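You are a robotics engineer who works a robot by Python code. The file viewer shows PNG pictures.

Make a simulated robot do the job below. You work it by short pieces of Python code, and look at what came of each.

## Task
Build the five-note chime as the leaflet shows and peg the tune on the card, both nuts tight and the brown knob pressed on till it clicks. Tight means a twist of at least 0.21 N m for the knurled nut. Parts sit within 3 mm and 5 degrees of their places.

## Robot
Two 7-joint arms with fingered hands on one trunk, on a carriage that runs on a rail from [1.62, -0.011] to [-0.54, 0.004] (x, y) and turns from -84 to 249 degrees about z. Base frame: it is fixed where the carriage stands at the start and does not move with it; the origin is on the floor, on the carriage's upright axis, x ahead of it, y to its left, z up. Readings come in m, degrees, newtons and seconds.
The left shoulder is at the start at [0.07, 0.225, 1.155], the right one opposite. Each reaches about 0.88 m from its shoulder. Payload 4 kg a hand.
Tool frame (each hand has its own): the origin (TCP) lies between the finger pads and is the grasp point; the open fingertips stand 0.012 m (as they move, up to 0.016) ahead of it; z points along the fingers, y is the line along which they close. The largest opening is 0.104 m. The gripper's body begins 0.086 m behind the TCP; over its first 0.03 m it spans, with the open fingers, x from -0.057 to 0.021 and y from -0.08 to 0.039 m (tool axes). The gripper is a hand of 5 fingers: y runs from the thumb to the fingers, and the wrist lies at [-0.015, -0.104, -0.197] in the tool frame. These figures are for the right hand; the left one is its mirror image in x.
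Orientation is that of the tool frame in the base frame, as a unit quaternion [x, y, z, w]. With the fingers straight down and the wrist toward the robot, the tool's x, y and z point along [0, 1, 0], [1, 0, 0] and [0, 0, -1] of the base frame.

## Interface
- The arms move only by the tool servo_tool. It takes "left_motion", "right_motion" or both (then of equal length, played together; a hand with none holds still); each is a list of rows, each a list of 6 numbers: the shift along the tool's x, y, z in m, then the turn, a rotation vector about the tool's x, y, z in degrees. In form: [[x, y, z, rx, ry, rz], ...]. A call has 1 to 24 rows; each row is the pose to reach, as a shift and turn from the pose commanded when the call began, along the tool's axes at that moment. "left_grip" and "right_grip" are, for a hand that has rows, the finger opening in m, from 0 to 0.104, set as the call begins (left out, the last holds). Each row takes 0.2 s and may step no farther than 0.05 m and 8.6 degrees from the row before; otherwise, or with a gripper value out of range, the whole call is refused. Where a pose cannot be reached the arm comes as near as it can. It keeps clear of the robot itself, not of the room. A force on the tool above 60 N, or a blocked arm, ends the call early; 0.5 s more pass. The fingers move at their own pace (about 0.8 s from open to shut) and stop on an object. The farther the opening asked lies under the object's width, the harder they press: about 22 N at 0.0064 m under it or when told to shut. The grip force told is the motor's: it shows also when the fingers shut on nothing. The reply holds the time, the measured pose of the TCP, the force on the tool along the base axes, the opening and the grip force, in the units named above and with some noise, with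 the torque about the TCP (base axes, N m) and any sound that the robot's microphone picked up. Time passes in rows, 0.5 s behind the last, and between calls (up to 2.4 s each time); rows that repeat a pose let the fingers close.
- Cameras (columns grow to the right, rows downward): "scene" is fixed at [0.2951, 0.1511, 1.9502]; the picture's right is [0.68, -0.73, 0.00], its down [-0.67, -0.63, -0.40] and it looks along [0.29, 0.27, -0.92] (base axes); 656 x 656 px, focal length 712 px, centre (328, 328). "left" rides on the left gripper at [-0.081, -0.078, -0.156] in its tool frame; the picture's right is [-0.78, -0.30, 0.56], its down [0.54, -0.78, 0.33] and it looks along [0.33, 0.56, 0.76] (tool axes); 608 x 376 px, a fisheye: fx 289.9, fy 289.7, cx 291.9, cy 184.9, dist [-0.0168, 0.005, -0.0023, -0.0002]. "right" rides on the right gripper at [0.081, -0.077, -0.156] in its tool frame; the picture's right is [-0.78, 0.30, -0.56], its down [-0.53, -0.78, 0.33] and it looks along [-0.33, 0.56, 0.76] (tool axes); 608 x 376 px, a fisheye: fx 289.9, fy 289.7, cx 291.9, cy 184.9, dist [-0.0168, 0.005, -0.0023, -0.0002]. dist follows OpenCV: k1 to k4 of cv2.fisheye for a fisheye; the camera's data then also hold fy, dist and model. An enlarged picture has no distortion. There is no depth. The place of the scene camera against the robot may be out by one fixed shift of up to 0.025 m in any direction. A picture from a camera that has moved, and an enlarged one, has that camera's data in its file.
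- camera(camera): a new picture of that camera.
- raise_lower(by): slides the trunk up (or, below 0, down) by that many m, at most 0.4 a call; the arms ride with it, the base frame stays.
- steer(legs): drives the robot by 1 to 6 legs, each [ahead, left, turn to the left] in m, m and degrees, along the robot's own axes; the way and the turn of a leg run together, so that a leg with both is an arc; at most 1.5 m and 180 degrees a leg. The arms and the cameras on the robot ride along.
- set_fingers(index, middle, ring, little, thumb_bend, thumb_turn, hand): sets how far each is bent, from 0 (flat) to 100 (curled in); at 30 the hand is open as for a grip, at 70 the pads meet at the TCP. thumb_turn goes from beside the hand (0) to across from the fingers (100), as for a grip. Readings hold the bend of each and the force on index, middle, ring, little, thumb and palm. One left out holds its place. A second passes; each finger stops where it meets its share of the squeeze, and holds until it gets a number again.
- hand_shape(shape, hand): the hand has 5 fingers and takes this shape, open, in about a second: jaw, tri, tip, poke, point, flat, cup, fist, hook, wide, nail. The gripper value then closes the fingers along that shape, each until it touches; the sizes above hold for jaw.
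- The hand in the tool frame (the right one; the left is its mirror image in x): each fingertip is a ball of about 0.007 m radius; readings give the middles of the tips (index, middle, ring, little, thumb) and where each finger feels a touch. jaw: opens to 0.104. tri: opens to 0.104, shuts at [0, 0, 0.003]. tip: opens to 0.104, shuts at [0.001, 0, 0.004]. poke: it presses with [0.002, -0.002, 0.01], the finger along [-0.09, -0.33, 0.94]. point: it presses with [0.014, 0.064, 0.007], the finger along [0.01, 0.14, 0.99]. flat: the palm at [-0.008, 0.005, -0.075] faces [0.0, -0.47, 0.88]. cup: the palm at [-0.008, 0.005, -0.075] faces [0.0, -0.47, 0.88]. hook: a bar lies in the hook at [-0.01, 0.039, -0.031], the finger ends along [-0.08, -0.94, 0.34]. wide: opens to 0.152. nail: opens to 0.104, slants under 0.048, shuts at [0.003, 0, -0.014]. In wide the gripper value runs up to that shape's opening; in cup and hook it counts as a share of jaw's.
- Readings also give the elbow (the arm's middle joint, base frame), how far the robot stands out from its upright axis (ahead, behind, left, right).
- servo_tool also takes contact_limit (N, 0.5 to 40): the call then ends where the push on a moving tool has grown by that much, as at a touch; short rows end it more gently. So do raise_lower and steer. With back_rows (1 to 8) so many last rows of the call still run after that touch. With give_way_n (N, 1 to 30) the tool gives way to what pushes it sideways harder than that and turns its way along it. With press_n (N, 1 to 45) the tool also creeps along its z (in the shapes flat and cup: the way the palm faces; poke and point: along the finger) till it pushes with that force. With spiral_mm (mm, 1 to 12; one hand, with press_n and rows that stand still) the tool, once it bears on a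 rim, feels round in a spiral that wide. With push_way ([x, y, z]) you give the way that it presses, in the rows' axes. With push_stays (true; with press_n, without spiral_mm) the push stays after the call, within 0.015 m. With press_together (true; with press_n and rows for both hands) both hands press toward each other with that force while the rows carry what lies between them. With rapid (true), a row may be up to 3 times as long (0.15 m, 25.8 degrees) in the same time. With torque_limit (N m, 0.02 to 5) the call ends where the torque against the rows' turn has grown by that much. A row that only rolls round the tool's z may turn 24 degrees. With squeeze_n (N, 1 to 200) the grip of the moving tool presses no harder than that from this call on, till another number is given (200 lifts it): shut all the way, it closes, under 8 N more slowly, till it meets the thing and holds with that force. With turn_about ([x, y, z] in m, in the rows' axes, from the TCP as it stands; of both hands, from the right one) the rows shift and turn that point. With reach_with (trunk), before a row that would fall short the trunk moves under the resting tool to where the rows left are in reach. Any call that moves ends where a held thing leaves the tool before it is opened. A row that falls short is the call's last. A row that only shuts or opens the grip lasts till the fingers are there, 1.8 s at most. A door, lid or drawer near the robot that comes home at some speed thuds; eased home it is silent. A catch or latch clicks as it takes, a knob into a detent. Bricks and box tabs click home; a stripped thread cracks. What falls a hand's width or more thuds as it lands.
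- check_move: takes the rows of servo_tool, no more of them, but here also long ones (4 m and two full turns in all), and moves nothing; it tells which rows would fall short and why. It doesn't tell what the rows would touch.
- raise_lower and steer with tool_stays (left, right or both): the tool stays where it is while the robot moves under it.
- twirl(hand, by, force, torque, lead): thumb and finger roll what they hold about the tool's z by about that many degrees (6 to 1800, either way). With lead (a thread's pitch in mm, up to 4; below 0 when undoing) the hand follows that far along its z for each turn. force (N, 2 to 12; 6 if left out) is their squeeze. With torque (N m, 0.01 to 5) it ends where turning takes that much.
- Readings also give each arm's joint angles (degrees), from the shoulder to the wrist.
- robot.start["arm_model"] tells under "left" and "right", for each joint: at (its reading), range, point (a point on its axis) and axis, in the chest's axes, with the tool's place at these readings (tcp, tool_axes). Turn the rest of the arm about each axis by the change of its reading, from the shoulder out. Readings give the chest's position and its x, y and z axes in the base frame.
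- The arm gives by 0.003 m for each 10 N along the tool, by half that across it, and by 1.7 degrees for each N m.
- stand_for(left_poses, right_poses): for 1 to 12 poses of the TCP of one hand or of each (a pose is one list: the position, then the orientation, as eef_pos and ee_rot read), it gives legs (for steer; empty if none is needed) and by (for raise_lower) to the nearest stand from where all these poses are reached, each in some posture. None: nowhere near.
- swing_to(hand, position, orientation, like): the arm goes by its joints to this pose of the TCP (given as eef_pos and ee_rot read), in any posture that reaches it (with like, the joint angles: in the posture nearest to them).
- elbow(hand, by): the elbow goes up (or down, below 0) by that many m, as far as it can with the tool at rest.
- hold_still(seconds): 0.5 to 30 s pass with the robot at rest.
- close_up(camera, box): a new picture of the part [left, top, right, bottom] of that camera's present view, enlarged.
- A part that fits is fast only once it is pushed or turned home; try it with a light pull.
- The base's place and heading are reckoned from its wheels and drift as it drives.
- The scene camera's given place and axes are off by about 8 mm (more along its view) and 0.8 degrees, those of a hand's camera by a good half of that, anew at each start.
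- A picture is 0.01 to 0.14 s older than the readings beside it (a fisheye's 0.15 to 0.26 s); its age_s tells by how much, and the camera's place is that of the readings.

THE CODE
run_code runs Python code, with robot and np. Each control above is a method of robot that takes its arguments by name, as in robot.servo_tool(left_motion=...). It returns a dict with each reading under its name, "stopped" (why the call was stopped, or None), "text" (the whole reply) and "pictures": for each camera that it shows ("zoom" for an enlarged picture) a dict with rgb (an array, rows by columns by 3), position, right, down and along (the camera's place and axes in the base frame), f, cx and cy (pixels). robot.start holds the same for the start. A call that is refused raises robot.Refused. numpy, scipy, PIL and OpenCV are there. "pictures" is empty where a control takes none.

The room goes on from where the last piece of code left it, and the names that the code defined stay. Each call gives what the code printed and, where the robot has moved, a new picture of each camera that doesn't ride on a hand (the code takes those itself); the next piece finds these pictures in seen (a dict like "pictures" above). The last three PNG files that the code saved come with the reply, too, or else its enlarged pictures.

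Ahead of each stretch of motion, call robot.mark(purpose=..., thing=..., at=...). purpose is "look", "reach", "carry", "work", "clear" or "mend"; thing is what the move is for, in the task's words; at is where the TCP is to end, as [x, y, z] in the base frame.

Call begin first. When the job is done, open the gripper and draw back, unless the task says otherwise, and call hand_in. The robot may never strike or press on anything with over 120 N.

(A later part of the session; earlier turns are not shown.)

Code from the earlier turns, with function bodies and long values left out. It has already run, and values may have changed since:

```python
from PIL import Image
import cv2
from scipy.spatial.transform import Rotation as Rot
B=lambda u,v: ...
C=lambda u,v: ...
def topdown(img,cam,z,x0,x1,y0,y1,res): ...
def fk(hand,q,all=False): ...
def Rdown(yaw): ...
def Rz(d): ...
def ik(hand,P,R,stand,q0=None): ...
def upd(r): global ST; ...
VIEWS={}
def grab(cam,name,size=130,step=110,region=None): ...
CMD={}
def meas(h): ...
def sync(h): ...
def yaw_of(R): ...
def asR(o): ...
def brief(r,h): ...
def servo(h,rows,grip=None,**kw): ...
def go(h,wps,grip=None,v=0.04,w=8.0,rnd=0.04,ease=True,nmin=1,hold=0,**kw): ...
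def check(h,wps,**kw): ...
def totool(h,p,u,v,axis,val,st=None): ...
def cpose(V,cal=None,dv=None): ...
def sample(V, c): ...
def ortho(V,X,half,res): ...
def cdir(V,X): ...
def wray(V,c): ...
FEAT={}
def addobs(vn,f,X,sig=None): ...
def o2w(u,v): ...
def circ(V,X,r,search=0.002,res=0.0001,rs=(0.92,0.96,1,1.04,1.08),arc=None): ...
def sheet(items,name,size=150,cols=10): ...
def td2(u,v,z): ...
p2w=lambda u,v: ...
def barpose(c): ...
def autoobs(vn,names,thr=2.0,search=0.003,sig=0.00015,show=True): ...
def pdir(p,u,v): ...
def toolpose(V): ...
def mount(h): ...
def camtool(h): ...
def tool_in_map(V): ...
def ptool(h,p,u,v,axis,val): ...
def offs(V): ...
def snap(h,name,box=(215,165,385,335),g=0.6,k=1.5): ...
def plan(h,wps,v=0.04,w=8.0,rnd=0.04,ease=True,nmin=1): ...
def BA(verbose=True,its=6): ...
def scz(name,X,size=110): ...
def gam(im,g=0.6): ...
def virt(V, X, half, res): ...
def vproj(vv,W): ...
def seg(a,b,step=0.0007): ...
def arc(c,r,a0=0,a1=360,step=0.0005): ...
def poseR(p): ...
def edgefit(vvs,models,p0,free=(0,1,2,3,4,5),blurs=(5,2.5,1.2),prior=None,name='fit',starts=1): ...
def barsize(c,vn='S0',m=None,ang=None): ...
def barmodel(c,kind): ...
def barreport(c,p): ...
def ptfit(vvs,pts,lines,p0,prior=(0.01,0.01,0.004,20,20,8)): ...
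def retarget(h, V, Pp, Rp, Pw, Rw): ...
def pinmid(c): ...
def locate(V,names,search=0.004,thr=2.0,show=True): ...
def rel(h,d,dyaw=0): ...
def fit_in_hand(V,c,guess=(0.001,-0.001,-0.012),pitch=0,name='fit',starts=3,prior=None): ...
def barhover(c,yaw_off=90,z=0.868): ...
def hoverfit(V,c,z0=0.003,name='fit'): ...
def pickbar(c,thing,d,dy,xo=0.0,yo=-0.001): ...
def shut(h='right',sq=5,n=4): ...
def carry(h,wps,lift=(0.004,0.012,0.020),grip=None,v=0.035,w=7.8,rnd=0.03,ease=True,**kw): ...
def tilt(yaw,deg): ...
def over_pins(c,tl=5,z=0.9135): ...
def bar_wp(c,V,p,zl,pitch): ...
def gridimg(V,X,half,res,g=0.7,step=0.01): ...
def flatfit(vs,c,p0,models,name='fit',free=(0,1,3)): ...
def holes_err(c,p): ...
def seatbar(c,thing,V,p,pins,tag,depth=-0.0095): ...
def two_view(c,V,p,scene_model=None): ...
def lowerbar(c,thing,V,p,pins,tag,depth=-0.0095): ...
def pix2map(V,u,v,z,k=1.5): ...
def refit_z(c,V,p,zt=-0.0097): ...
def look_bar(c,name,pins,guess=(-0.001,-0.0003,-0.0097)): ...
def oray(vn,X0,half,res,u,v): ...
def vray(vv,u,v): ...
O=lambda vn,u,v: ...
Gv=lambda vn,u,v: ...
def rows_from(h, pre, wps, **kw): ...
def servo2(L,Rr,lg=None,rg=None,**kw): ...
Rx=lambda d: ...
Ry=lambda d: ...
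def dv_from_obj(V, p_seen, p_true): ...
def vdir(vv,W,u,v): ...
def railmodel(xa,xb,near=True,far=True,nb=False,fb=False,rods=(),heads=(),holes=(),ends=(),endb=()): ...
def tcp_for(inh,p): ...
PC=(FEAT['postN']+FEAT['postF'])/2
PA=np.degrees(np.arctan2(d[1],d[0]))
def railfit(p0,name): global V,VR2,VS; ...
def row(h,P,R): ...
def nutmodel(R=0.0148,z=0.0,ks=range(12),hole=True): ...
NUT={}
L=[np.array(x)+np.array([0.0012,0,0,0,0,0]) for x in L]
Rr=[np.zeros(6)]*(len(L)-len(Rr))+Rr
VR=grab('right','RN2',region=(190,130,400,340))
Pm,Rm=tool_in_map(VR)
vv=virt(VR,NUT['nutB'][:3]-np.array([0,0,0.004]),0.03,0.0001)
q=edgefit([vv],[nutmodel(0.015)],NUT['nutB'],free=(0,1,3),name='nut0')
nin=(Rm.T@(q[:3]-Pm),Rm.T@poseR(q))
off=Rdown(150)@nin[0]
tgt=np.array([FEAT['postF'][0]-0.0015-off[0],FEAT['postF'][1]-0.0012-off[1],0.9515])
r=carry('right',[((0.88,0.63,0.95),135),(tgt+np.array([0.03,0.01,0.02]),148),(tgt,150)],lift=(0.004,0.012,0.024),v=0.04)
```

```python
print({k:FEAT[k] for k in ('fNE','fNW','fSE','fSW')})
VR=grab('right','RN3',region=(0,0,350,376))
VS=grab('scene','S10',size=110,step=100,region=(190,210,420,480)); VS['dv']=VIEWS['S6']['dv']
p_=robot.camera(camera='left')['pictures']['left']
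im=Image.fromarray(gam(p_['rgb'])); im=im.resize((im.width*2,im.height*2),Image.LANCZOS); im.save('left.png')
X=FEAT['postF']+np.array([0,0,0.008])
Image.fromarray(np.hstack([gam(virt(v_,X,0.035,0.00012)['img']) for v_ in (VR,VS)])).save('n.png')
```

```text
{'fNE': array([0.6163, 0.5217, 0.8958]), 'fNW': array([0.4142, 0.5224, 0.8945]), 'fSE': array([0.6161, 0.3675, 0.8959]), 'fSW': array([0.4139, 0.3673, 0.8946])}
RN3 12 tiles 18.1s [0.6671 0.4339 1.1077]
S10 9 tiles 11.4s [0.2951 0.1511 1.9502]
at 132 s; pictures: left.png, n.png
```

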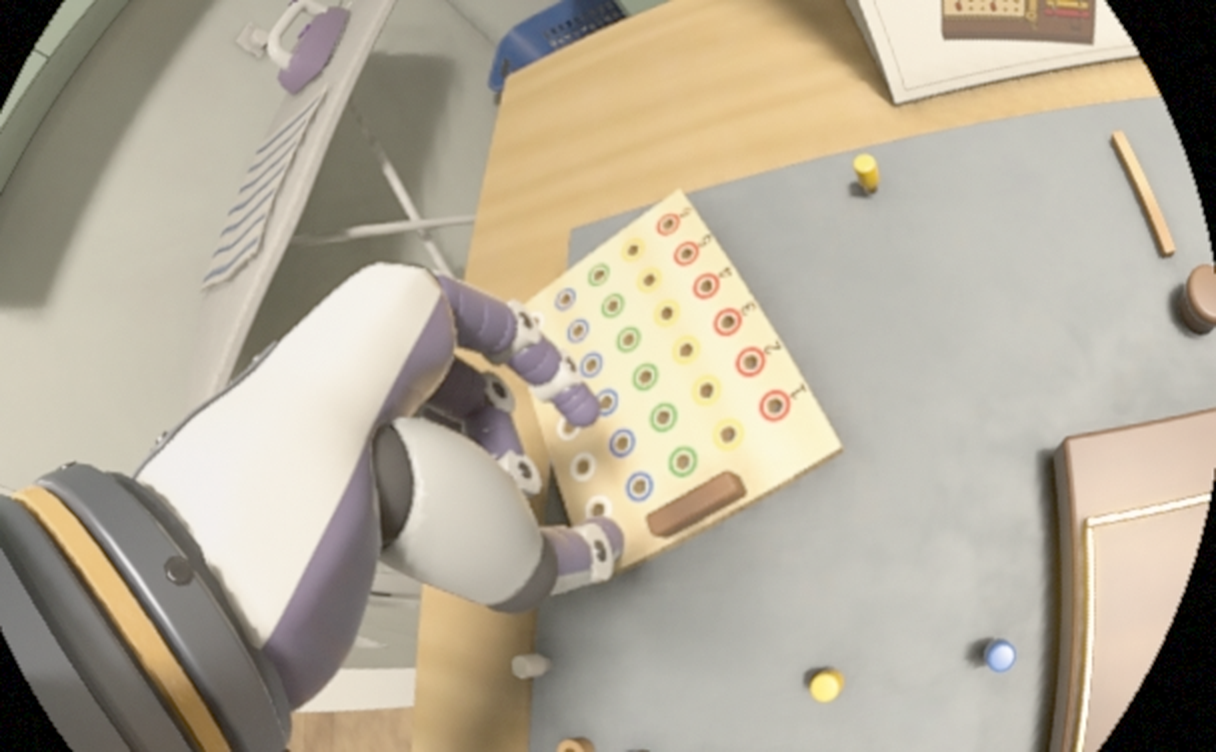

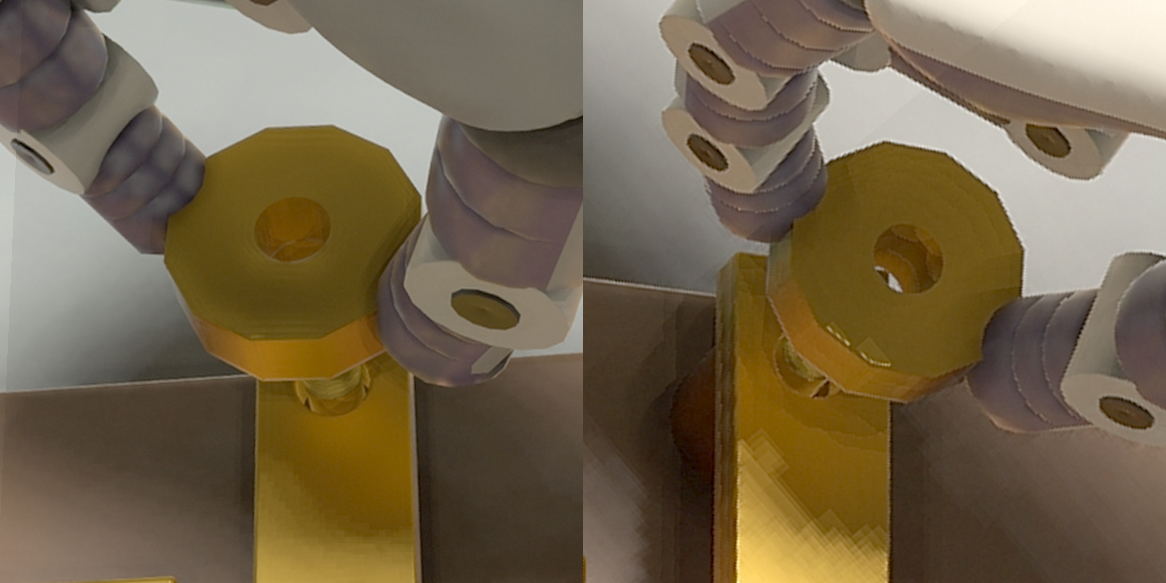

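```python
vs1=virt(VS,[0.655,0.43,0.919],0.105,0.00025)
mS2=railmodel([-0.075],[0.11],holes=(1,),ends=(1,),rods=(-1,0,1,2),nb=True)
RAIL=edgefit([vs1],[mS2],np.r_[PC[:2],0.919,PA,0,0],free=(0,1,3),name='a')
def loc_rail(V,xa=-0.09,xb=0.07,rods=(-2,-1,0,1,2),holes=(),c=(0.655,0.46),half=0.1,res=0.00025,ends=()):
    V['dv']=np.zeros(6)
    vv=virt(V,[c[0],c[1],0.919],half,res)
    m=railmodel([xa],[xb],rods=rods,holes=holes,ends=ends)
    q=edgefit([vv],[m],RAIL,free=(0,1,2,3),blurs=(8,4,2,1.2),name='b',starts=3)
    dv_from_obj(V,q,RAIL)
loc_rail(VR)
Pm,Rm=tool_in_map(VR); print(Pm,CMD['right'][0])
q0=np.r_[Pm+Rm@nin[0],Rot.from_matrix(Rm@nin[1]).as_euler('ZYX',degrees=True)]; print(q0)
vvs=[virt(v_,q0[:3],0.022,0.0001) for v_ in (VR,VS)]
qn=edgefit(vvs,[nutmodel(0.0149)]*2,q0,blurs=(8,4,2,1.2),name='c',starts=3)
print('nut bottom - stud top',np.round((qn[:3]+poseR(qn)@np.array([0,0,-0.0138])-FEAT['postF'])*1000,1))
```

```text
fit [0.6392 0.4438 0.919 ] [-90.08   0.     0.  ] score 7.76
fit [0.642  0.4442 0.9197] [-90.15   0.     0.  ] score 7.62
dv [-2.8 -0.4 -0.7] [0.   0.   0.07]
[0.6384 0.5422 0.9518] [0.6382 0.5413 0.9515]
[ 0.6385  0.542   0.9537 27.5459 -0.3257  0.1839]
fit [0.639  0.5414 0.9541] [25.45 -0.49 -2.46] score 3.43
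nut bottom - stud top [-0.5 -1.3  8.1]
at 132 s; pictures: a.png, b.png, c.png
```

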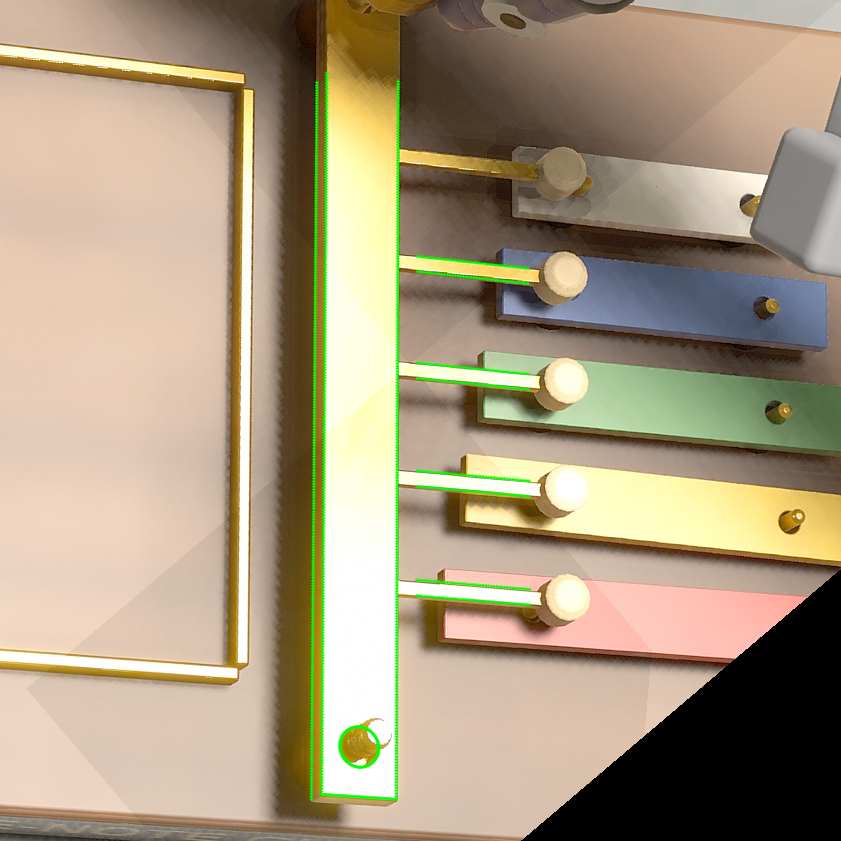

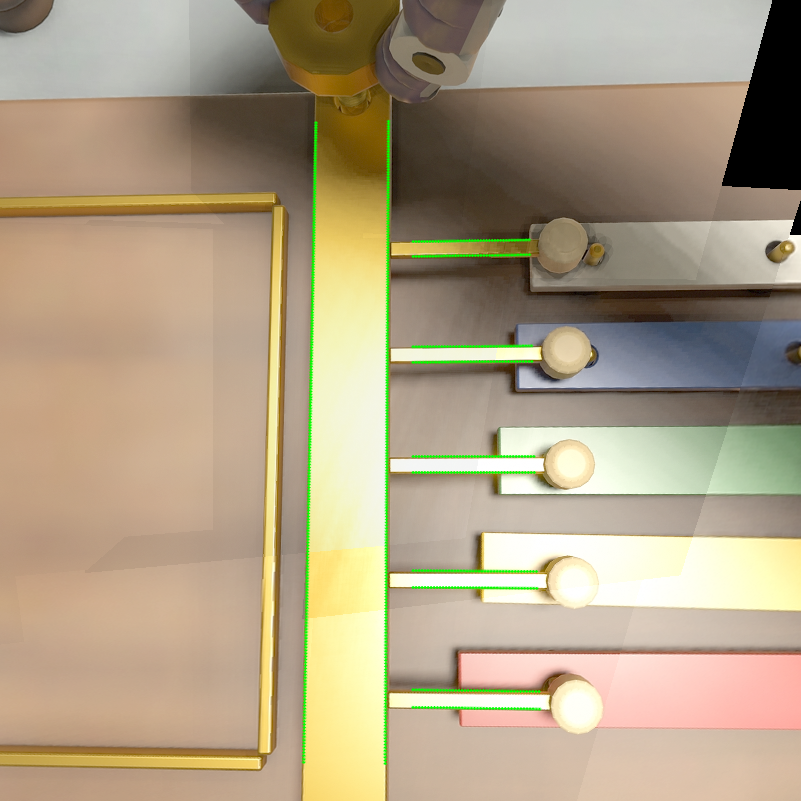

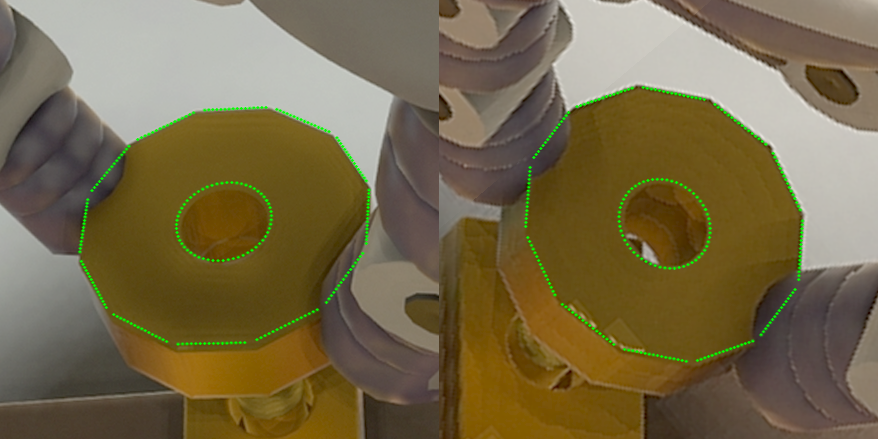

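```python
P0,R0=CMD['right']; Pa=P0+np.array([0.0007,0.0009,0])
robot.mark(purpose='carry',thing='knurled nut',at=[float(x) for x in Pa-np.array([0,0,0.012])])
rows=[row('right',Pa-np.array([0,0,z]),R0) for z in (0.002,0.005,0.0075,0.009,0.0103,0.0116,0.0129,0.0142,0.0155,0.0168)]
r=servo('right',rows,contact_limit=3)
print(r['text'][:300])
def nutview(q0,name='RN4',fit=True,free=(0,1,2,3,4,5)):
    global VR,VS
    VR=grab('right',name,region=(220,185,350,315)); VR['dv']=DVR
    VS=scz('sz',q0[:3],60); VS['dv']=VIEWS['S6']['dv']
    vvs=[virt(v_,q0[:3]-np.array([0,0,0.006]),0.028,0.0001) for v_ in (VR,VS)]
    return edgefit(vvs,[nutmodel(0.0151,hole=False)]*2,q0,free=free,blurs=(8,4,2,1.2),name='c',starts=3)
DVR=VR['dv'].copy()
q0=qn.copy(); q0[:2]=FEAT['postF'][:2]; q0[2]=qn[2]+r['right_eef_pos'][2]-0.9515; q0[4:]=0
q1=nutview(q0)
```

```text
t134.4 right pos [0.6389 0.5422 0.9359] yaw 149.90 tilt [-0.17  0.3 ] F [0.7, 0.4, 1.9] T [0.03, 0.01, 0.01] open 0.0213 gf 7.9 ff [8.3, 0.0, 0.0, 0.0, 7.9, 0.0] stop: None
   extra {'right_touch': [[-0.0005, 0.0134, 0.0034], None, None, None, [0.0008, -0.0149, 0.0029]], "right joints allow a turn about the tool's z of": [120.0, -150.0]}
time: 134.4
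left_eef_pos: [0.2384, 0.5475, 0.9848]
left_ee_rot: [-0.222, 0.975, -0.003, 0.001]
left_ft_force: [0.0, -0.5, -0.2]
left_torque: [0.02, 0.03, 0.01]
left_opening: 0.0322
left_grasp_force: 0.1
left_shape: fingers
left_bend: [56.0, 92.0, 61.0, 92.0, 60.0, 100.0]
left_finger forces: [0.0, 0.
RN4 1 tiles 3.1s [0.6674 0.4343 1.0905]
fit [0.6393 0.5427 0.9374] [25.01 -1.25 -6.28] score 2.80
at 134 s; pictures: scene, c.png
```

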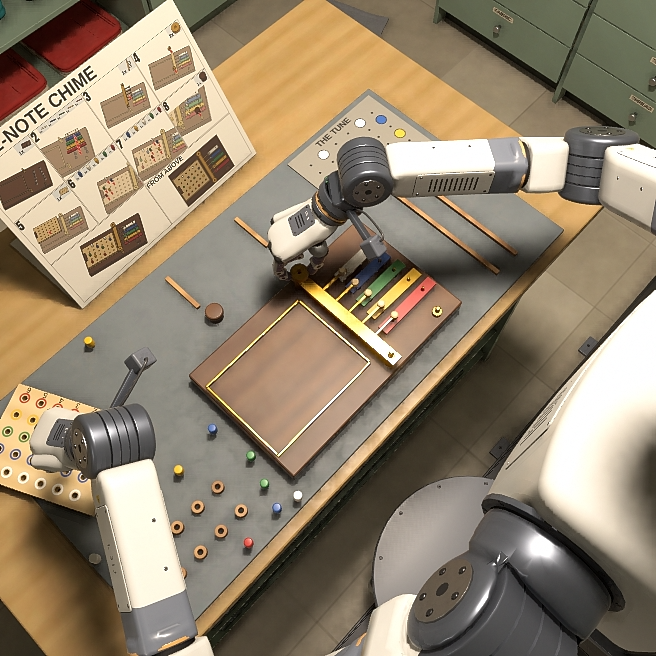

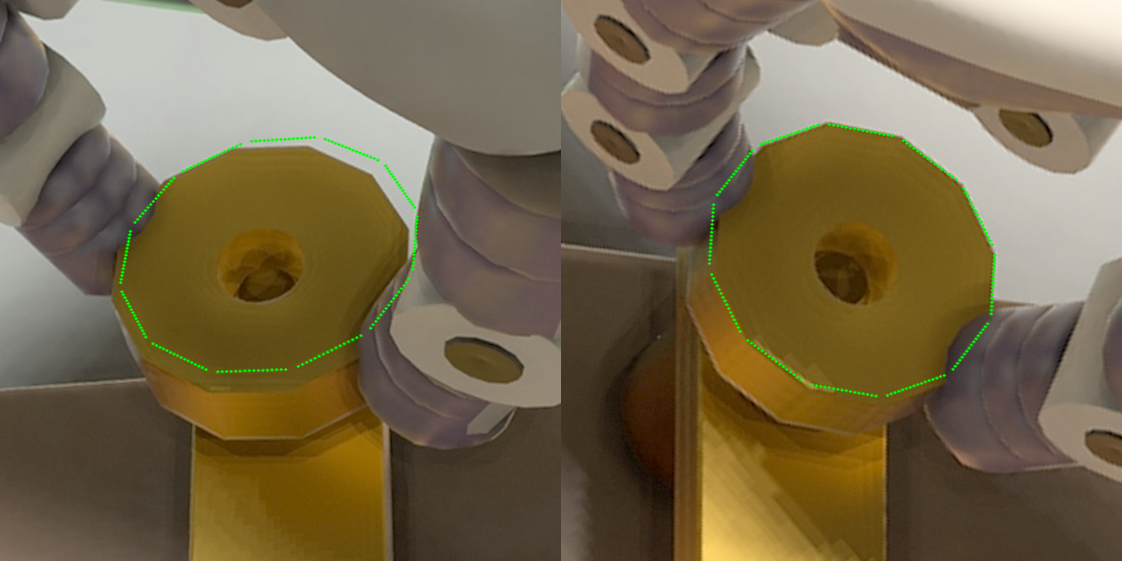

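```python
robot.mark(purpose='work',thing='knurled nut',at=[0.639,0.542,0.935])
rows=[[0,0,0,0,0,a] for a in (4,14,32,52,72,90,102,106)]
r=servo('right',rows,press_n=3,torque_limit=0.12)
print(r['text'][-700:])
```

```text
t136.5 right pos [0.6403 0.5431 0.9343] yaw 43.59 tilt [-0.08  0.41] F [1.1, 1.4, 2.3] T [0.0, -0.04, 0.03] open 0.0234 gf 9.2 ff [5.2, 0.0, 0.0, 0.0, 3.4, 0.1] stop: None
   extra {'right_touch': [[0.0, 0.014, 0.0041], None, None, None, [0.0012, -0.0139, 0.0031]], "right joints allow a turn about the tool's z of": [20.0, -260.0]}
right_finger forces: [5.2, 0.0, 0.0, 0.0, 3.4, 0.1]
right_fingertips: [[0.0, 0.0188, 0.0044], [-0.0072, -0.0026, -0.0581], [-0.0244, -0.0041, -0.0641], [-0.0372, -0.0063, -0.0692], [0.0, -0.0201, 0.0029]]
right_touch: [[0.0, 0.014, 0.0041], -, -, -, [0.0012, -0.0139, 0.0031]]
right_joint angles: [29.6, 1.0, -44.8, 88.1, -16.4, -107.7, 83.4]
right_elbow: [0.8012, 0.251, 1.0533]
right joints allow a turn about the tool's z of: [20.0, -260.0]
trunk travel left (down, up): [-0.835, 0.105]
robot x, y, heading: [0.5971, -0.0025, 91.5]
stands out: [0.613, 0.228, 1.36, 1.248]
chest position: [0.5973, -0.004, 1.3408]
chest axes: [[-0.0288, 0.9996, 0.0], [-0.9996, -0.0288, 0.0003], [0.0003, 0.0, 1.0]]
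at 137 s; pictures: scene
```

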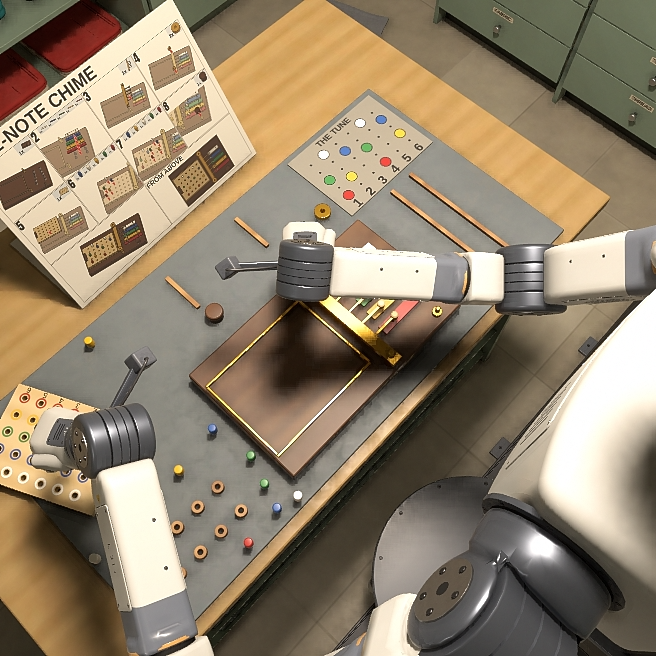

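```python
VR=grab('right','RN5',region=(110,100,370,376))
locate(VR,['pinwR','pinbR','pingR','pinyR','pinrR'],thr=2.5)
p_=VR['full']; im=Image.fromarray(gam(p_['rgb'])); im=im.resize((im.width*2,im.height*2),Image.LANCZOS); im.save('right.png')
vv=virt(VR,[0.6398,0.5422,0.93],0.03,0.00008)
im=gam(vv['img']).copy()
for z in (0.937,):
    for u,v in vproj(vv,arc((0.6398,0.5422,z),0.015)[:,:3]): cv2.circle(im,(int(u*16),int(v*16)),12,(0,255,0),-1,cv2.LINE_AA,4)
Image.fromarray(im).save('c.png')
```

```text
RN5 9 tiles 13.4s [0.53   0.549  1.0893]
Traceback (most recent call last):
  File "code107", line 2, in <module>
    locate(VR,['pinwR','pinbR','pingR','pinyR','pinrR'],thr=2.5)
    ~~~~~~^^^^^^^^^^^^^^^^^^^^^^^^^^^^^^^^^^^^^^^^^^^^^^^^^^^^^^
  File "code40", line 20, in locate
    s=least_squares(res,np.zeros(6),x_scale=0.001,loss='cauchy',f_scale=2.5); V['dv']=s.x
  File "code40", line 19, in res
    P,R=cpose(V,dv=x); return np.r_[(np.cross((F-P)@R,c)/0.00012).ravel(),x/np.array([.0015]*3+[.0025]*3)]
                                               ~^~
ValueError: operands could not be broadcast together with shapes (0,) (3,)
at 137 s; pictures: 627_zoom.png, 628_zoom.png, 629_zoom.png
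```

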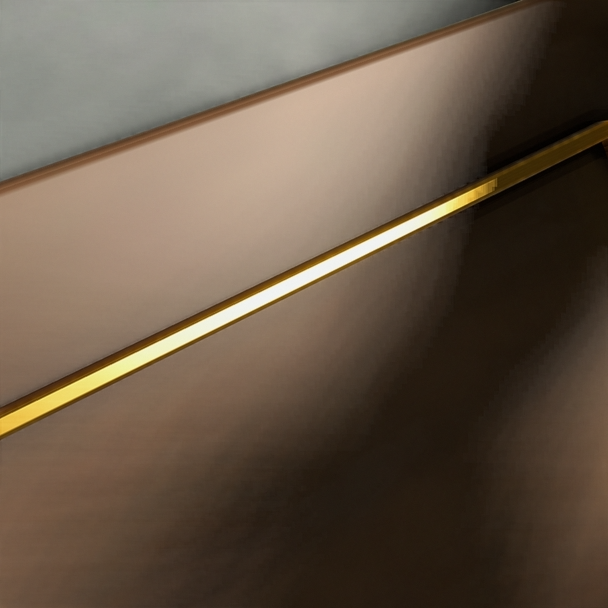

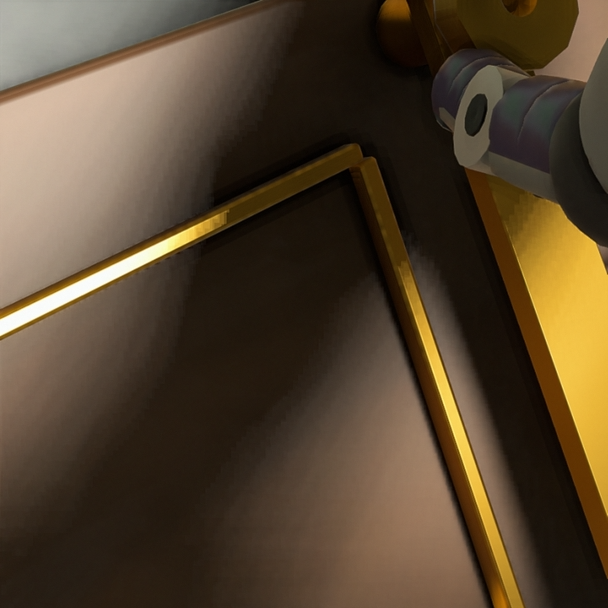

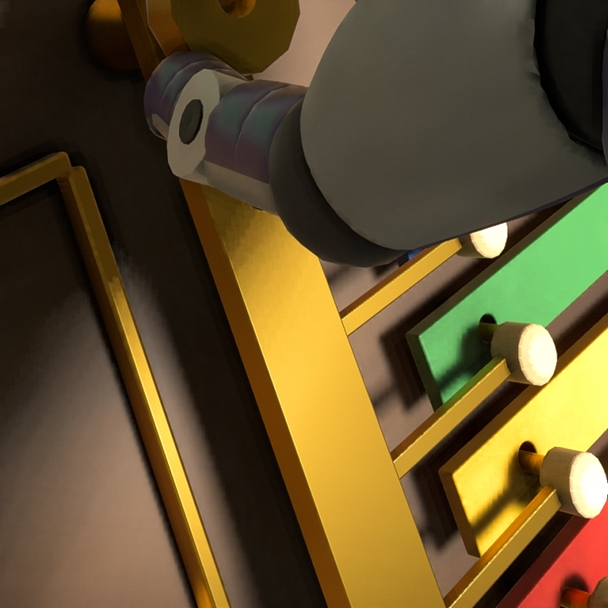

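```python
def nutpic(name,res=0.00008):
    v_=snap('right',name,[235,195,335,295]); v_['dv']=np.zeros(6)
    return gam(virt(v_,[0.6398,0.5422,0.928] if 'F' in name else [0.6396,0.3474,0.928],0.026,res)['img'])
imA=nutpic('NF1'); Image.fromarray(imA).save('c.png')
```

```text
at 137 s; pictures: snap.png, c.png
```

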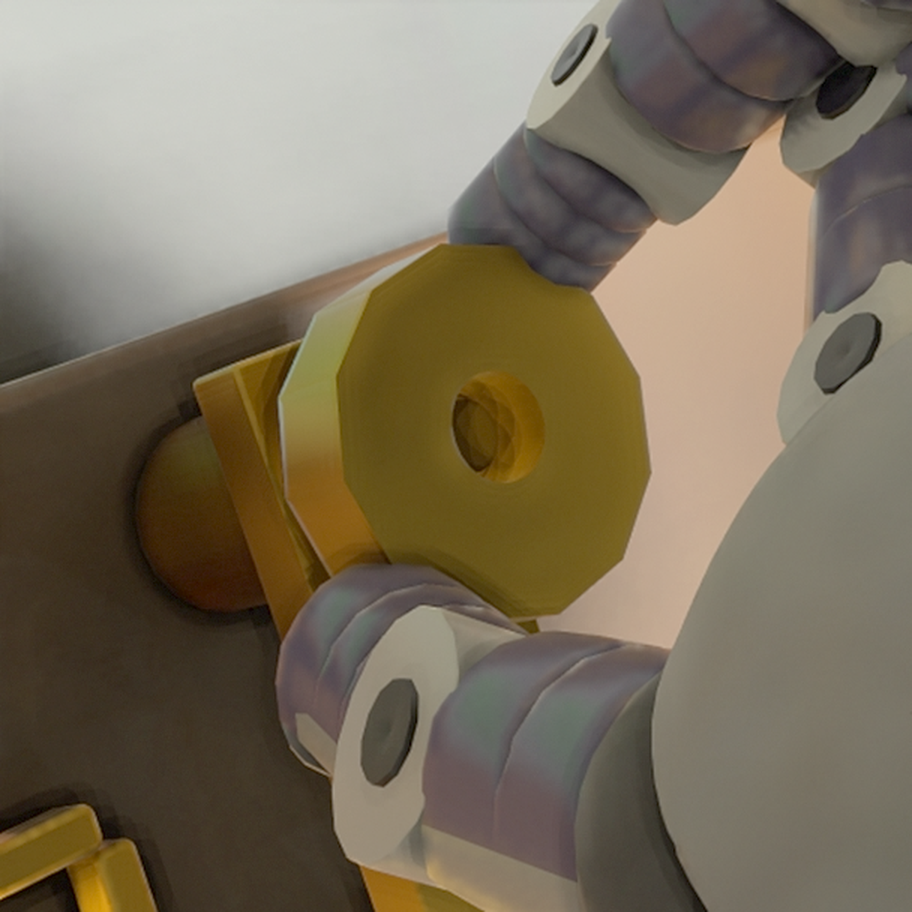

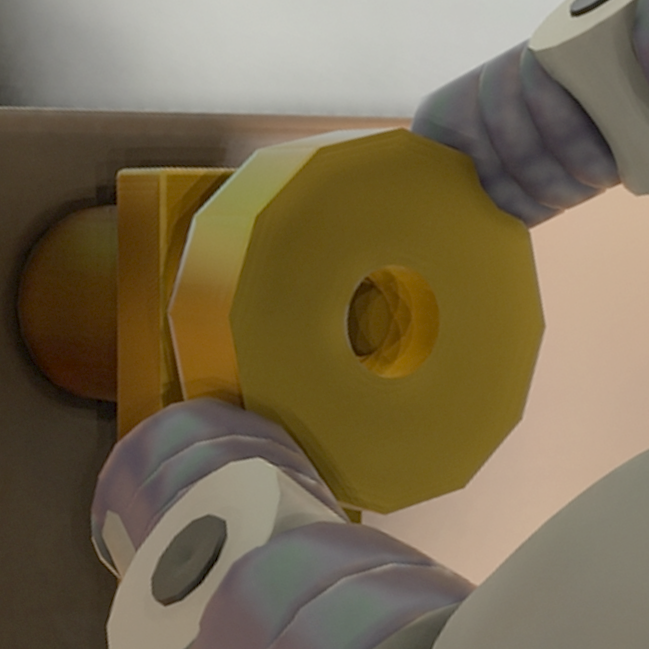

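```python
robot.mark(purpose='work',thing='knurled nut',at=[0.640,0.543,0.931])
r=upd(robot.twirl(hand='right',by=1080,force=6,torque=0.07,lead=1.25)); brief(r,'right'); sync('right')
print([l for l in r['text'].split('\n') if not l.startswith('left')])
imB=nutpic('NF2'); Image.fromarray(np.hstack([imA,imB])).save('c.png')
```

```text
t191.9 right pos [0.6409 0.5422 0.9295] yaw 43.69 tilt [-0.27  0.24] F [0.2, 0.2, -0.5] T [0.03, -0.02, 0.02] open 0.0282 gf 0.1 ff [0.0, 0.0, 0.0, 0.0, 0.0, 0.0] stop: None
   extra {'fingers rolled': 1080.0, 'strokes': 28}
['time: 191.9', 'right_eef_pos: [0.6409, 0.5422, 0.9295]', 'right_ee_rot: [0.393, 0.919, -0.003, -0.001]', 'right_ft_force: [0.2, 0.2, -0.5]', 'right_torque: [0.03, -0.02, 0.02]', 'right_opening: 0.0282', 'right_grasp_force: 0.1', 'right_shape: tip', 'right_bend: [58.0, 95.0, 97.0, 98.0, 61.0, 100.0]', 'right_finger forces: [0.0, 0.0, 0.0, 0.0, 0.0, 0.0]', 'right_fingertips: [[0.0082, 0.0227, 0.0052], [-0.0081, -0.0026, -0.0499], [-0.0247, -0.0056, -0.0577], [-0.0357, -0.0069, -0.0649], [-0.0083, -0.0217, 0.0028]]', 'right_joint angles: [29.4, 1.0, -44.8, 87.4, -16.5, -107.0, 83.6]', 'right_elbow: [0.8074, 0.2526, 1.0504]', 'trunk travel left (down, up): [-0.835, 0.105]', 'robot x, y, heading: [0.5971, -0.0025, 91.5]', 'stands out: [0.613, 0.228, 1.36, 1.248]', 'chest position: [0.5969, -0.004, 1.3408]', 'chest axes: [[-0.0289, 0.9996, 0.0], [-0.9996, -0.0289, 0.0], [0.0, 0.0, 1.0]]', 'fingers rolled: 1080.0', 'strokes: 28']
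at 192 s; pictures: scene, snap.png, c.png
```

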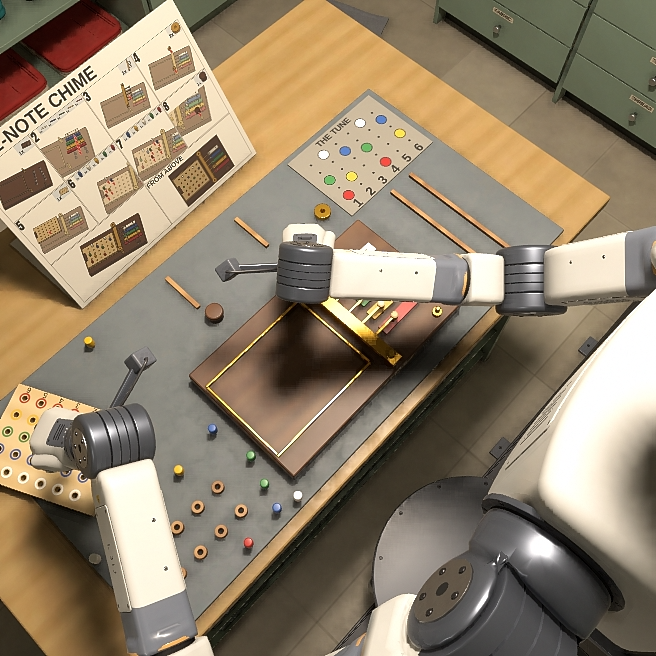

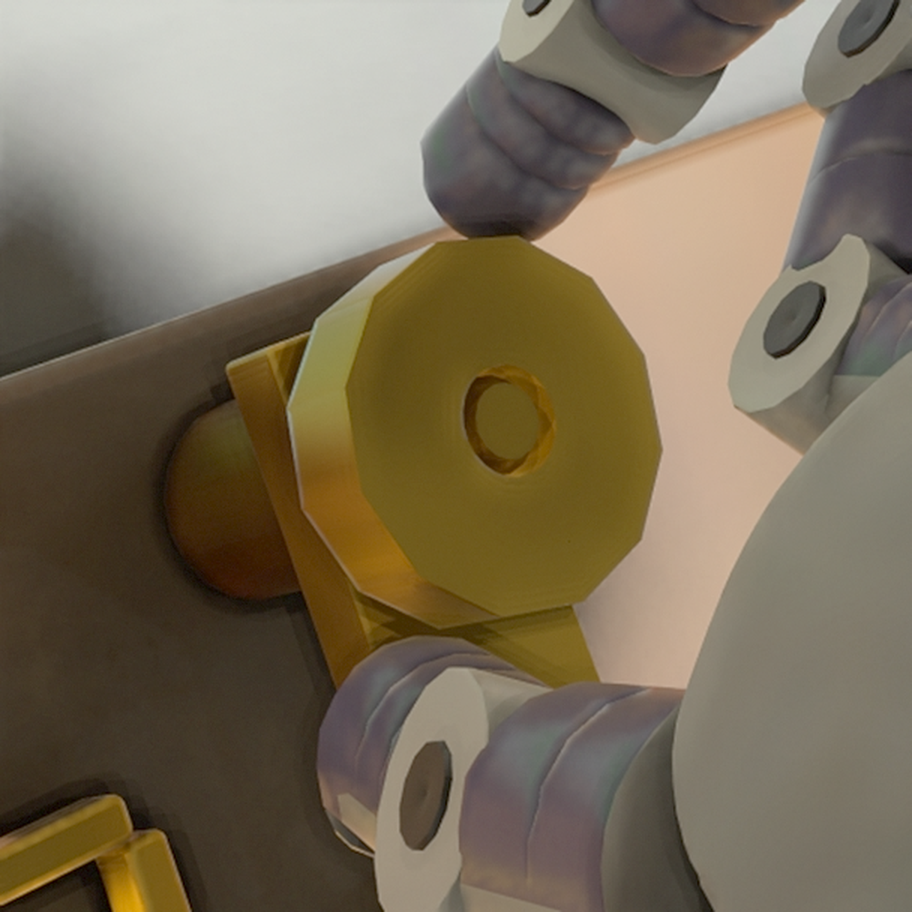

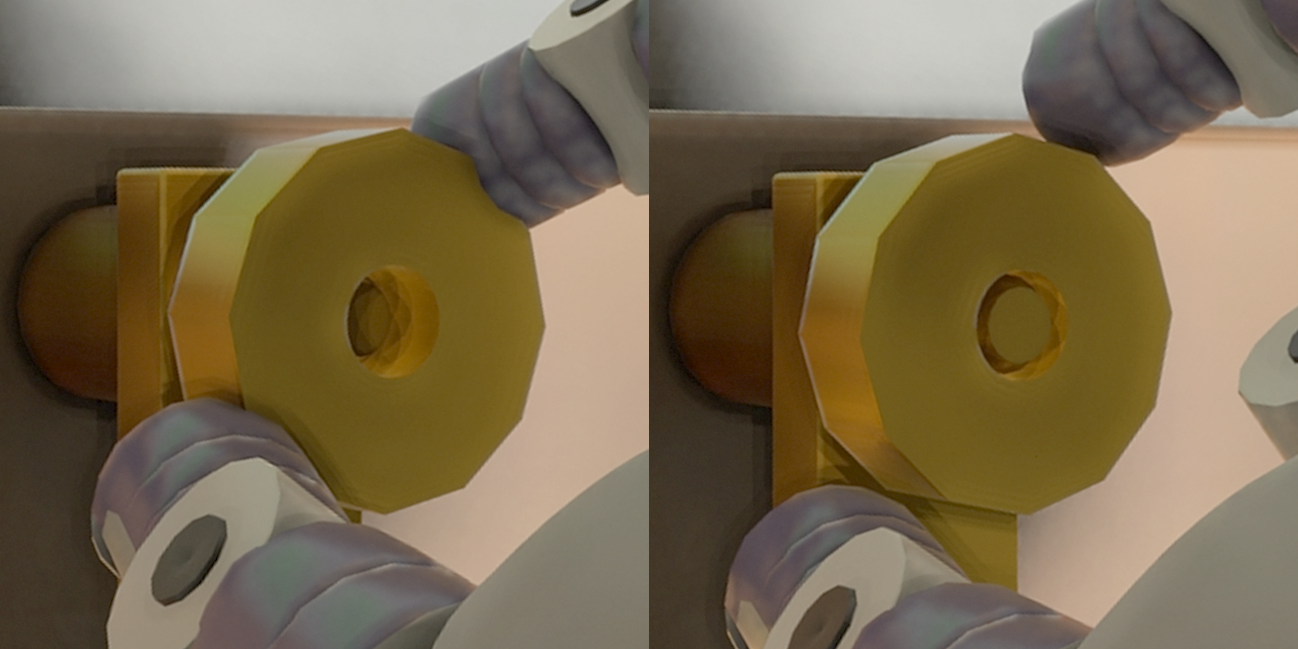

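```python
def rollto(h,P,yaw0,dy,grip=None,step=22,**kw):
    # roll about the vertical by dy degrees of yaw while moving the TCP to P
    P0,R0=CMD[h]; n=1
    while True:
        sp=np.ones(n); 
        for j,f in enumerate((0.35,0.75)):
            if j<n: sp[j]=min(sp[j],f); sp[n-1-j]=min(sp[n-1-j],f)
        if sp.sum()*step>=abs(dy): break
        n+=1
    u=np.cumsum(sp)/sp.sum()
    d=R0.T@(np.array(P)-P0)
    return [np.r_[d*min(1,(k+1)/2),0,0,-dy*x] for k,x in enumerate(u)]
robot.mark(purpose='work',thing='knurled nut',at=[0.6395,0.5422,0.9315])
y0=yaw_of(CMD['right'][1]); print(y0)
rows=[np.r_[0,0,-0.001,0,0,0]]+rollto('right',(0.6392,0.5420,0.9315),y0,166.8-y0)
r=servo('right',rows,grip=0.042)
print(r['right_fingertips'])
imC=nutpic('NF3'); Image.fromarray(imC).save('c.png')
v_=VIEWS['NF3']; v_['dv']=np.zeros(6); Pm,Rm=tool_in_map(v_)
q=edgefit([virt(v_,[0.64,0.542,0.930],0.025,0.0001)],[nutmodel(0.0151,hole=False)],np.r_[0.6415,0.5425,0.933,16.8,0,0],free=(0,1,3),blurs=(10,5,2,1.2),starts=4,name='c')
print('nut in tool',Rm.T@(q[:3]-Pm))
```

```text
43.69304931928731
t194.7 right pos [0.6367 0.5414 0.9321] yaw 167.09 tilt [-0.11  0.5 ] F [0.0, -0.3, 0.5] T [0.0, -0.02, -0.01] open 0.039 gf 0.0 ff [0.0, 0.0, 0.1, 0.1, 0.1, 0.0] stop: None
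   extra {"right joints allow a turn about the tool's z of": [140.0, -140.0]}
[[0.0003, 0.0277, 0.0035], [-0.0096, -0.0036, -0.0471], [-0.0247, -0.0067, -0.0547], [-0.0357, -0.0084, -0.0623], [-0.0005, -0.0289, 0.003]]
fit [0.6405 0.5432 0.933 ] [17.66  0.    0.  ] score 4.91
nut in tool [-0.0006 -0.0021  0.0007]
at 195 s; pictures: scene, snap.png, c.png
```

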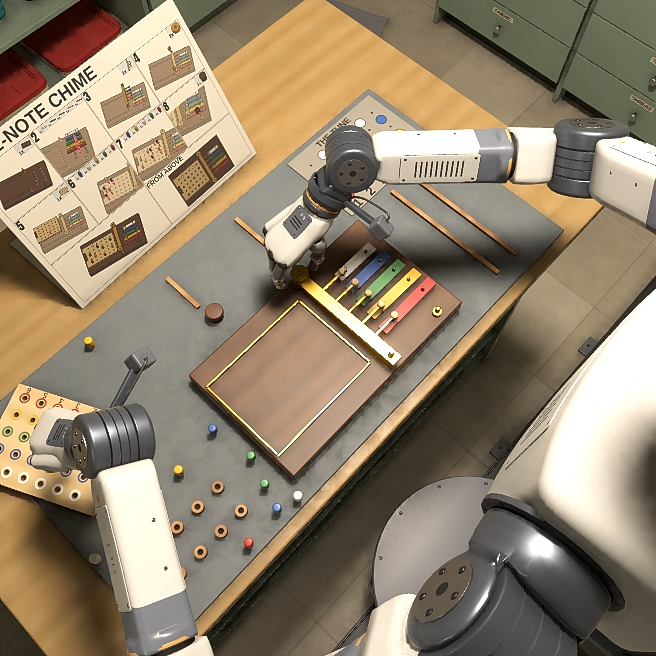

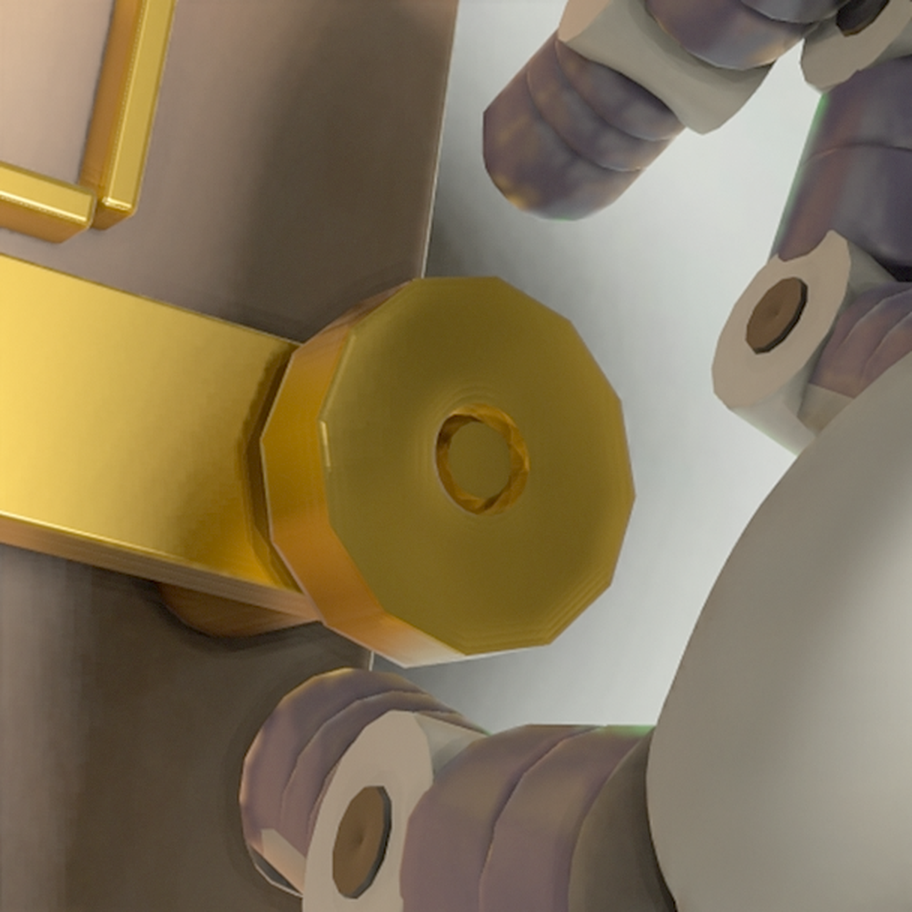

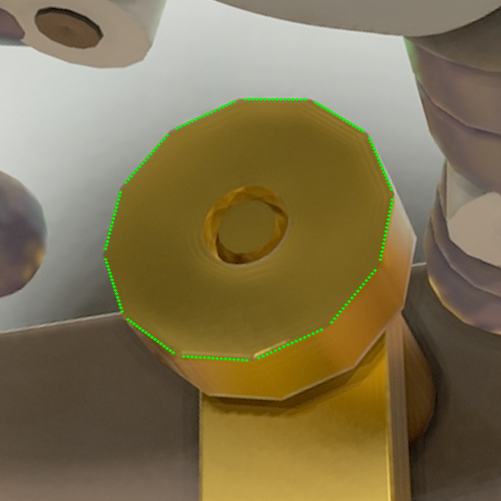

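```python
r=servo('right',[[-0.0002,-0.0013,0.0008,0,0,0]]*4,grip=0.0,squeeze_n=200)
print(r['right_fingertips'],r['right_bend'])
rows=[[0,0,0.00125*a/360,0,0,a] for a in np.r_[2,6,np.arange(12,133,8)]]
r=servo('right',rows,torque_limit=0.08)
print(r['right_fingertips'],r['right_torque'],r.get('sound'))
imC=nutpic('NF4'); Image.fromarray(imC).save('c.png')
```

```text
t195.9 right pos [0.6384 0.5418 0.9308] yaw 166.93 tilt [-0.11  0.5 ] F [-0.8, 1.0, -0.2] T [0.01, 0.01, -0.03] open 0.0201 gf 22.4 ff [20.9, 0.0, 0.1, 0.1, 20.3, 0.0] stop: None
   extra {'left_mean force': [0.01, -0.02, 0.09], 'right_mean force': [-0.55, -0.01, -0.09], 'right_touch': [[0.0002, 0.0136, 0.0039], None, None, None, [0.0, -0.0145, 0.0024]], "right joints allow a turn about the tool's z of": [140.0, -140.0]}
[[0.0004, 0.0161, 0.0046], [-0.0091, -0.004, -0.0511], [-0.0245, -0.0078, -0.0594], [-0.0359, -0.0078, -0.0648], [0.0003, -0.02, 0.0037]] [62.0, 95.0, 97.0, 98.0, 61.0, 100.0]
t200.1 right pos [0.6415 0.5433 0.93  ] yaw 34.72 tilt [0.31 0.1 ] F [2.0, 0.9, -0.4] T [0.02, -0.02, 0.05] open 0.0194 gf 21.6 ff [22.5, 0.1, 0.0, 0.0, 20.5, 0.0] stop: None
   extra {'right_touch': [[0.0004, 0.0133, 0.0041], None, None, None, [0.0011, -0.0142, 0.0028]], "right joints allow a turn about the tool's z of": [10.0, -270.0]}
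[[0.001, 0.0173, 0.0037], [-0.0094, -0.0027, -0.059], [-0.0252, -0.0044, -0.0664], [-0.0369, -0.006, -0.0713], [0.0008, -0.018, 0.0032]] [0.02, -0.02, 0.05] None
at 200 s; pictures: scene, snap.png, c.png
```

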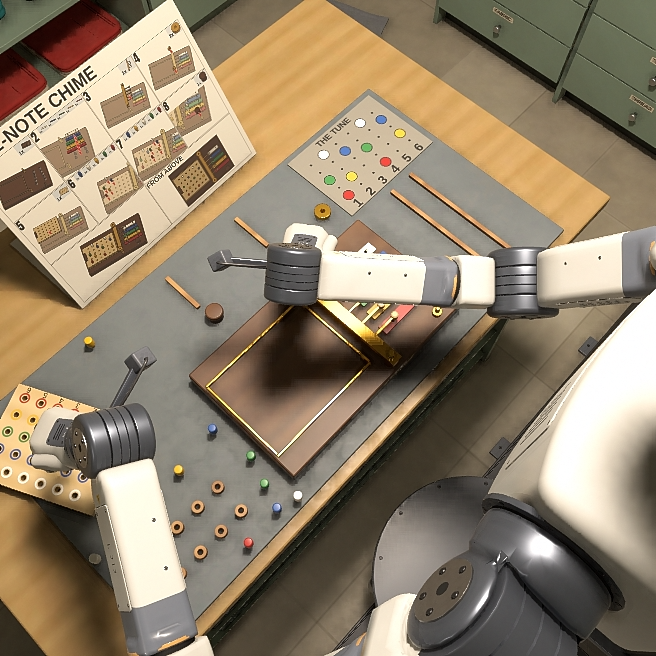

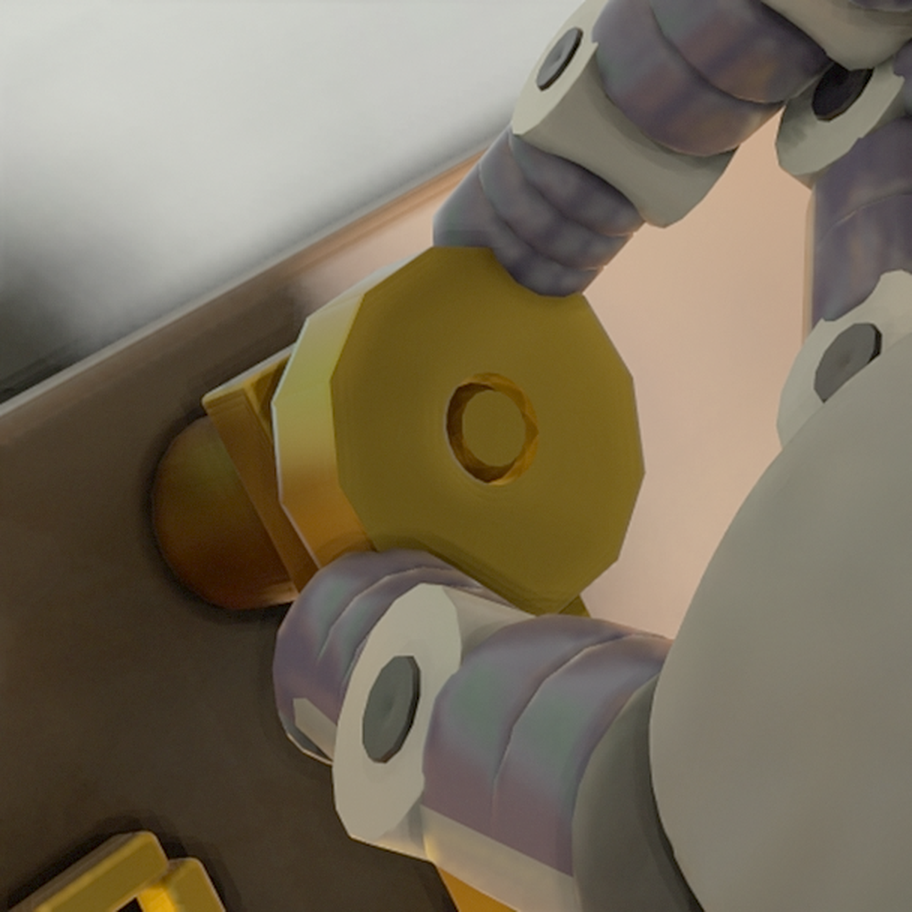

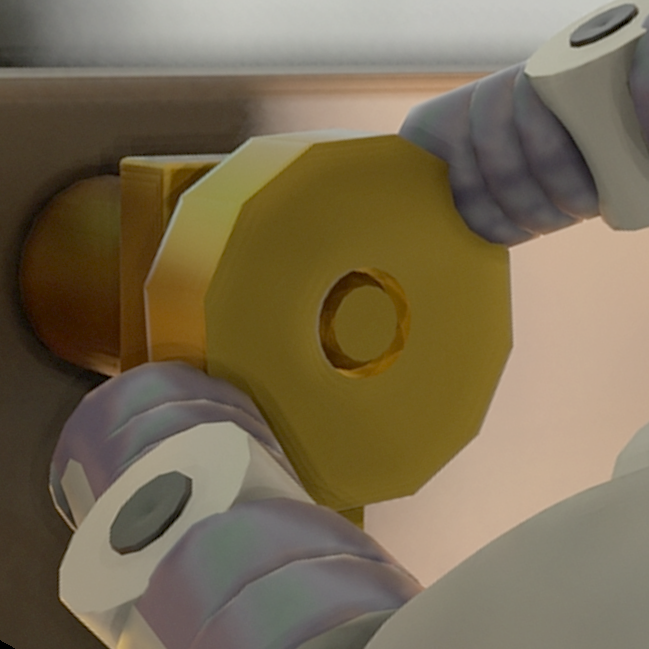

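```python
print(CMD['right'][0])
rows=[np.zeros(6)]+rollto('right',CMD['right'][0],0,150)
r=servo('right',rows,grip=0.040)
r=servo('right',[[0,0,0,0,0,0]]*3,grip=0.0)
rows=[[0,0,0.00125*a/360,0,0,a] for a in np.r_[2,6,np.arange(12,149,8)]]
r=servo('right',rows,torque_limit=0.08)
print(r['right_fingertips'],r['right_torque'],[l for l in r['text'].split('\n') if 'sound' in l or 'stop' in l])
imC=nutpic('NF5'); Image.fromarray(imC).save('c.png')
```

```text
[0.6405 0.5419 0.9302]
t203.2 right pos [0.639  0.5434 0.9314] yaw -174.90 tilt [-0.42  0.22] F [-0.1, 0.7, 0.5] T [-0.02, -0.01, -0.03] open 0.0401 gf 0.1 ff [0.1, 0.1, 0.1, 0.0, 0.0, 0.1] stop: None
   extra {"right joints allow a turn about the tool's z of": [160.0, -120.0]}
t205.1 right pos [0.639  0.5434 0.9311] yaw -175.38 tilt [-0.33  0.15] F [-0.6, 0.7, -1.0] T [0.01, 0.08, -0.01] open 0.0221 gf 22.3 ff [19.6, 0.0, 0.0, 0.1, 20.0, 0.0] stop: None
   extra {'left_mean force': [0.02, -0.08, -0.08], 'right_mean force': [0.08, 0.25, -0.12], 'right_touch': [[0.0029, 0.0135, 0.0043], None, None, None, [-0.001, -0.0148, 0.0035]], "right joints allow a turn about the tool's z of": [160.0, -120.0]}
t207.1 right pos [0.6404 0.5434 0.9307] yaw 148.66 tilt [-0.19  0.81] F [1.1, 2.7, 0.7] T [0.02, 0.04, 0.1] open 0.0222 gf 22.3 ff [20.6, 0.0, 0.1, 0.1, 20.3, 0.1] stop: stopped in row 7 (right hand): the torque grew by the amount asked; the commanded pose is now the measured one
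   extra {'right_touch': [[0.0039, 0.0132, 0.004], None, None, None, [0.0006, -0.0154, 0.0033]], "right joints allow a turn about the tool's z of": [120.0, -160.0], 'stopped in row 7 (right hand)': 'the torque grew by the amount asked; the commanded pose is now the measured one'}
[[0.0045, 0.0172, 0.0034], [-0.0078, -0.0029, -0.0588], [-0.0248, -0.0039, -0.0656], [-0.0364, -0.0068, -0.0707], [0.0007, -0.0196, 0.0032]] [0.02, 0.04, 0.1] ['stopped in row 7 (right hand): the torque grew by the amount asked; the commanded pose is now the measured one']
at 207 s; pictures: scene, snap.png, c.png
```

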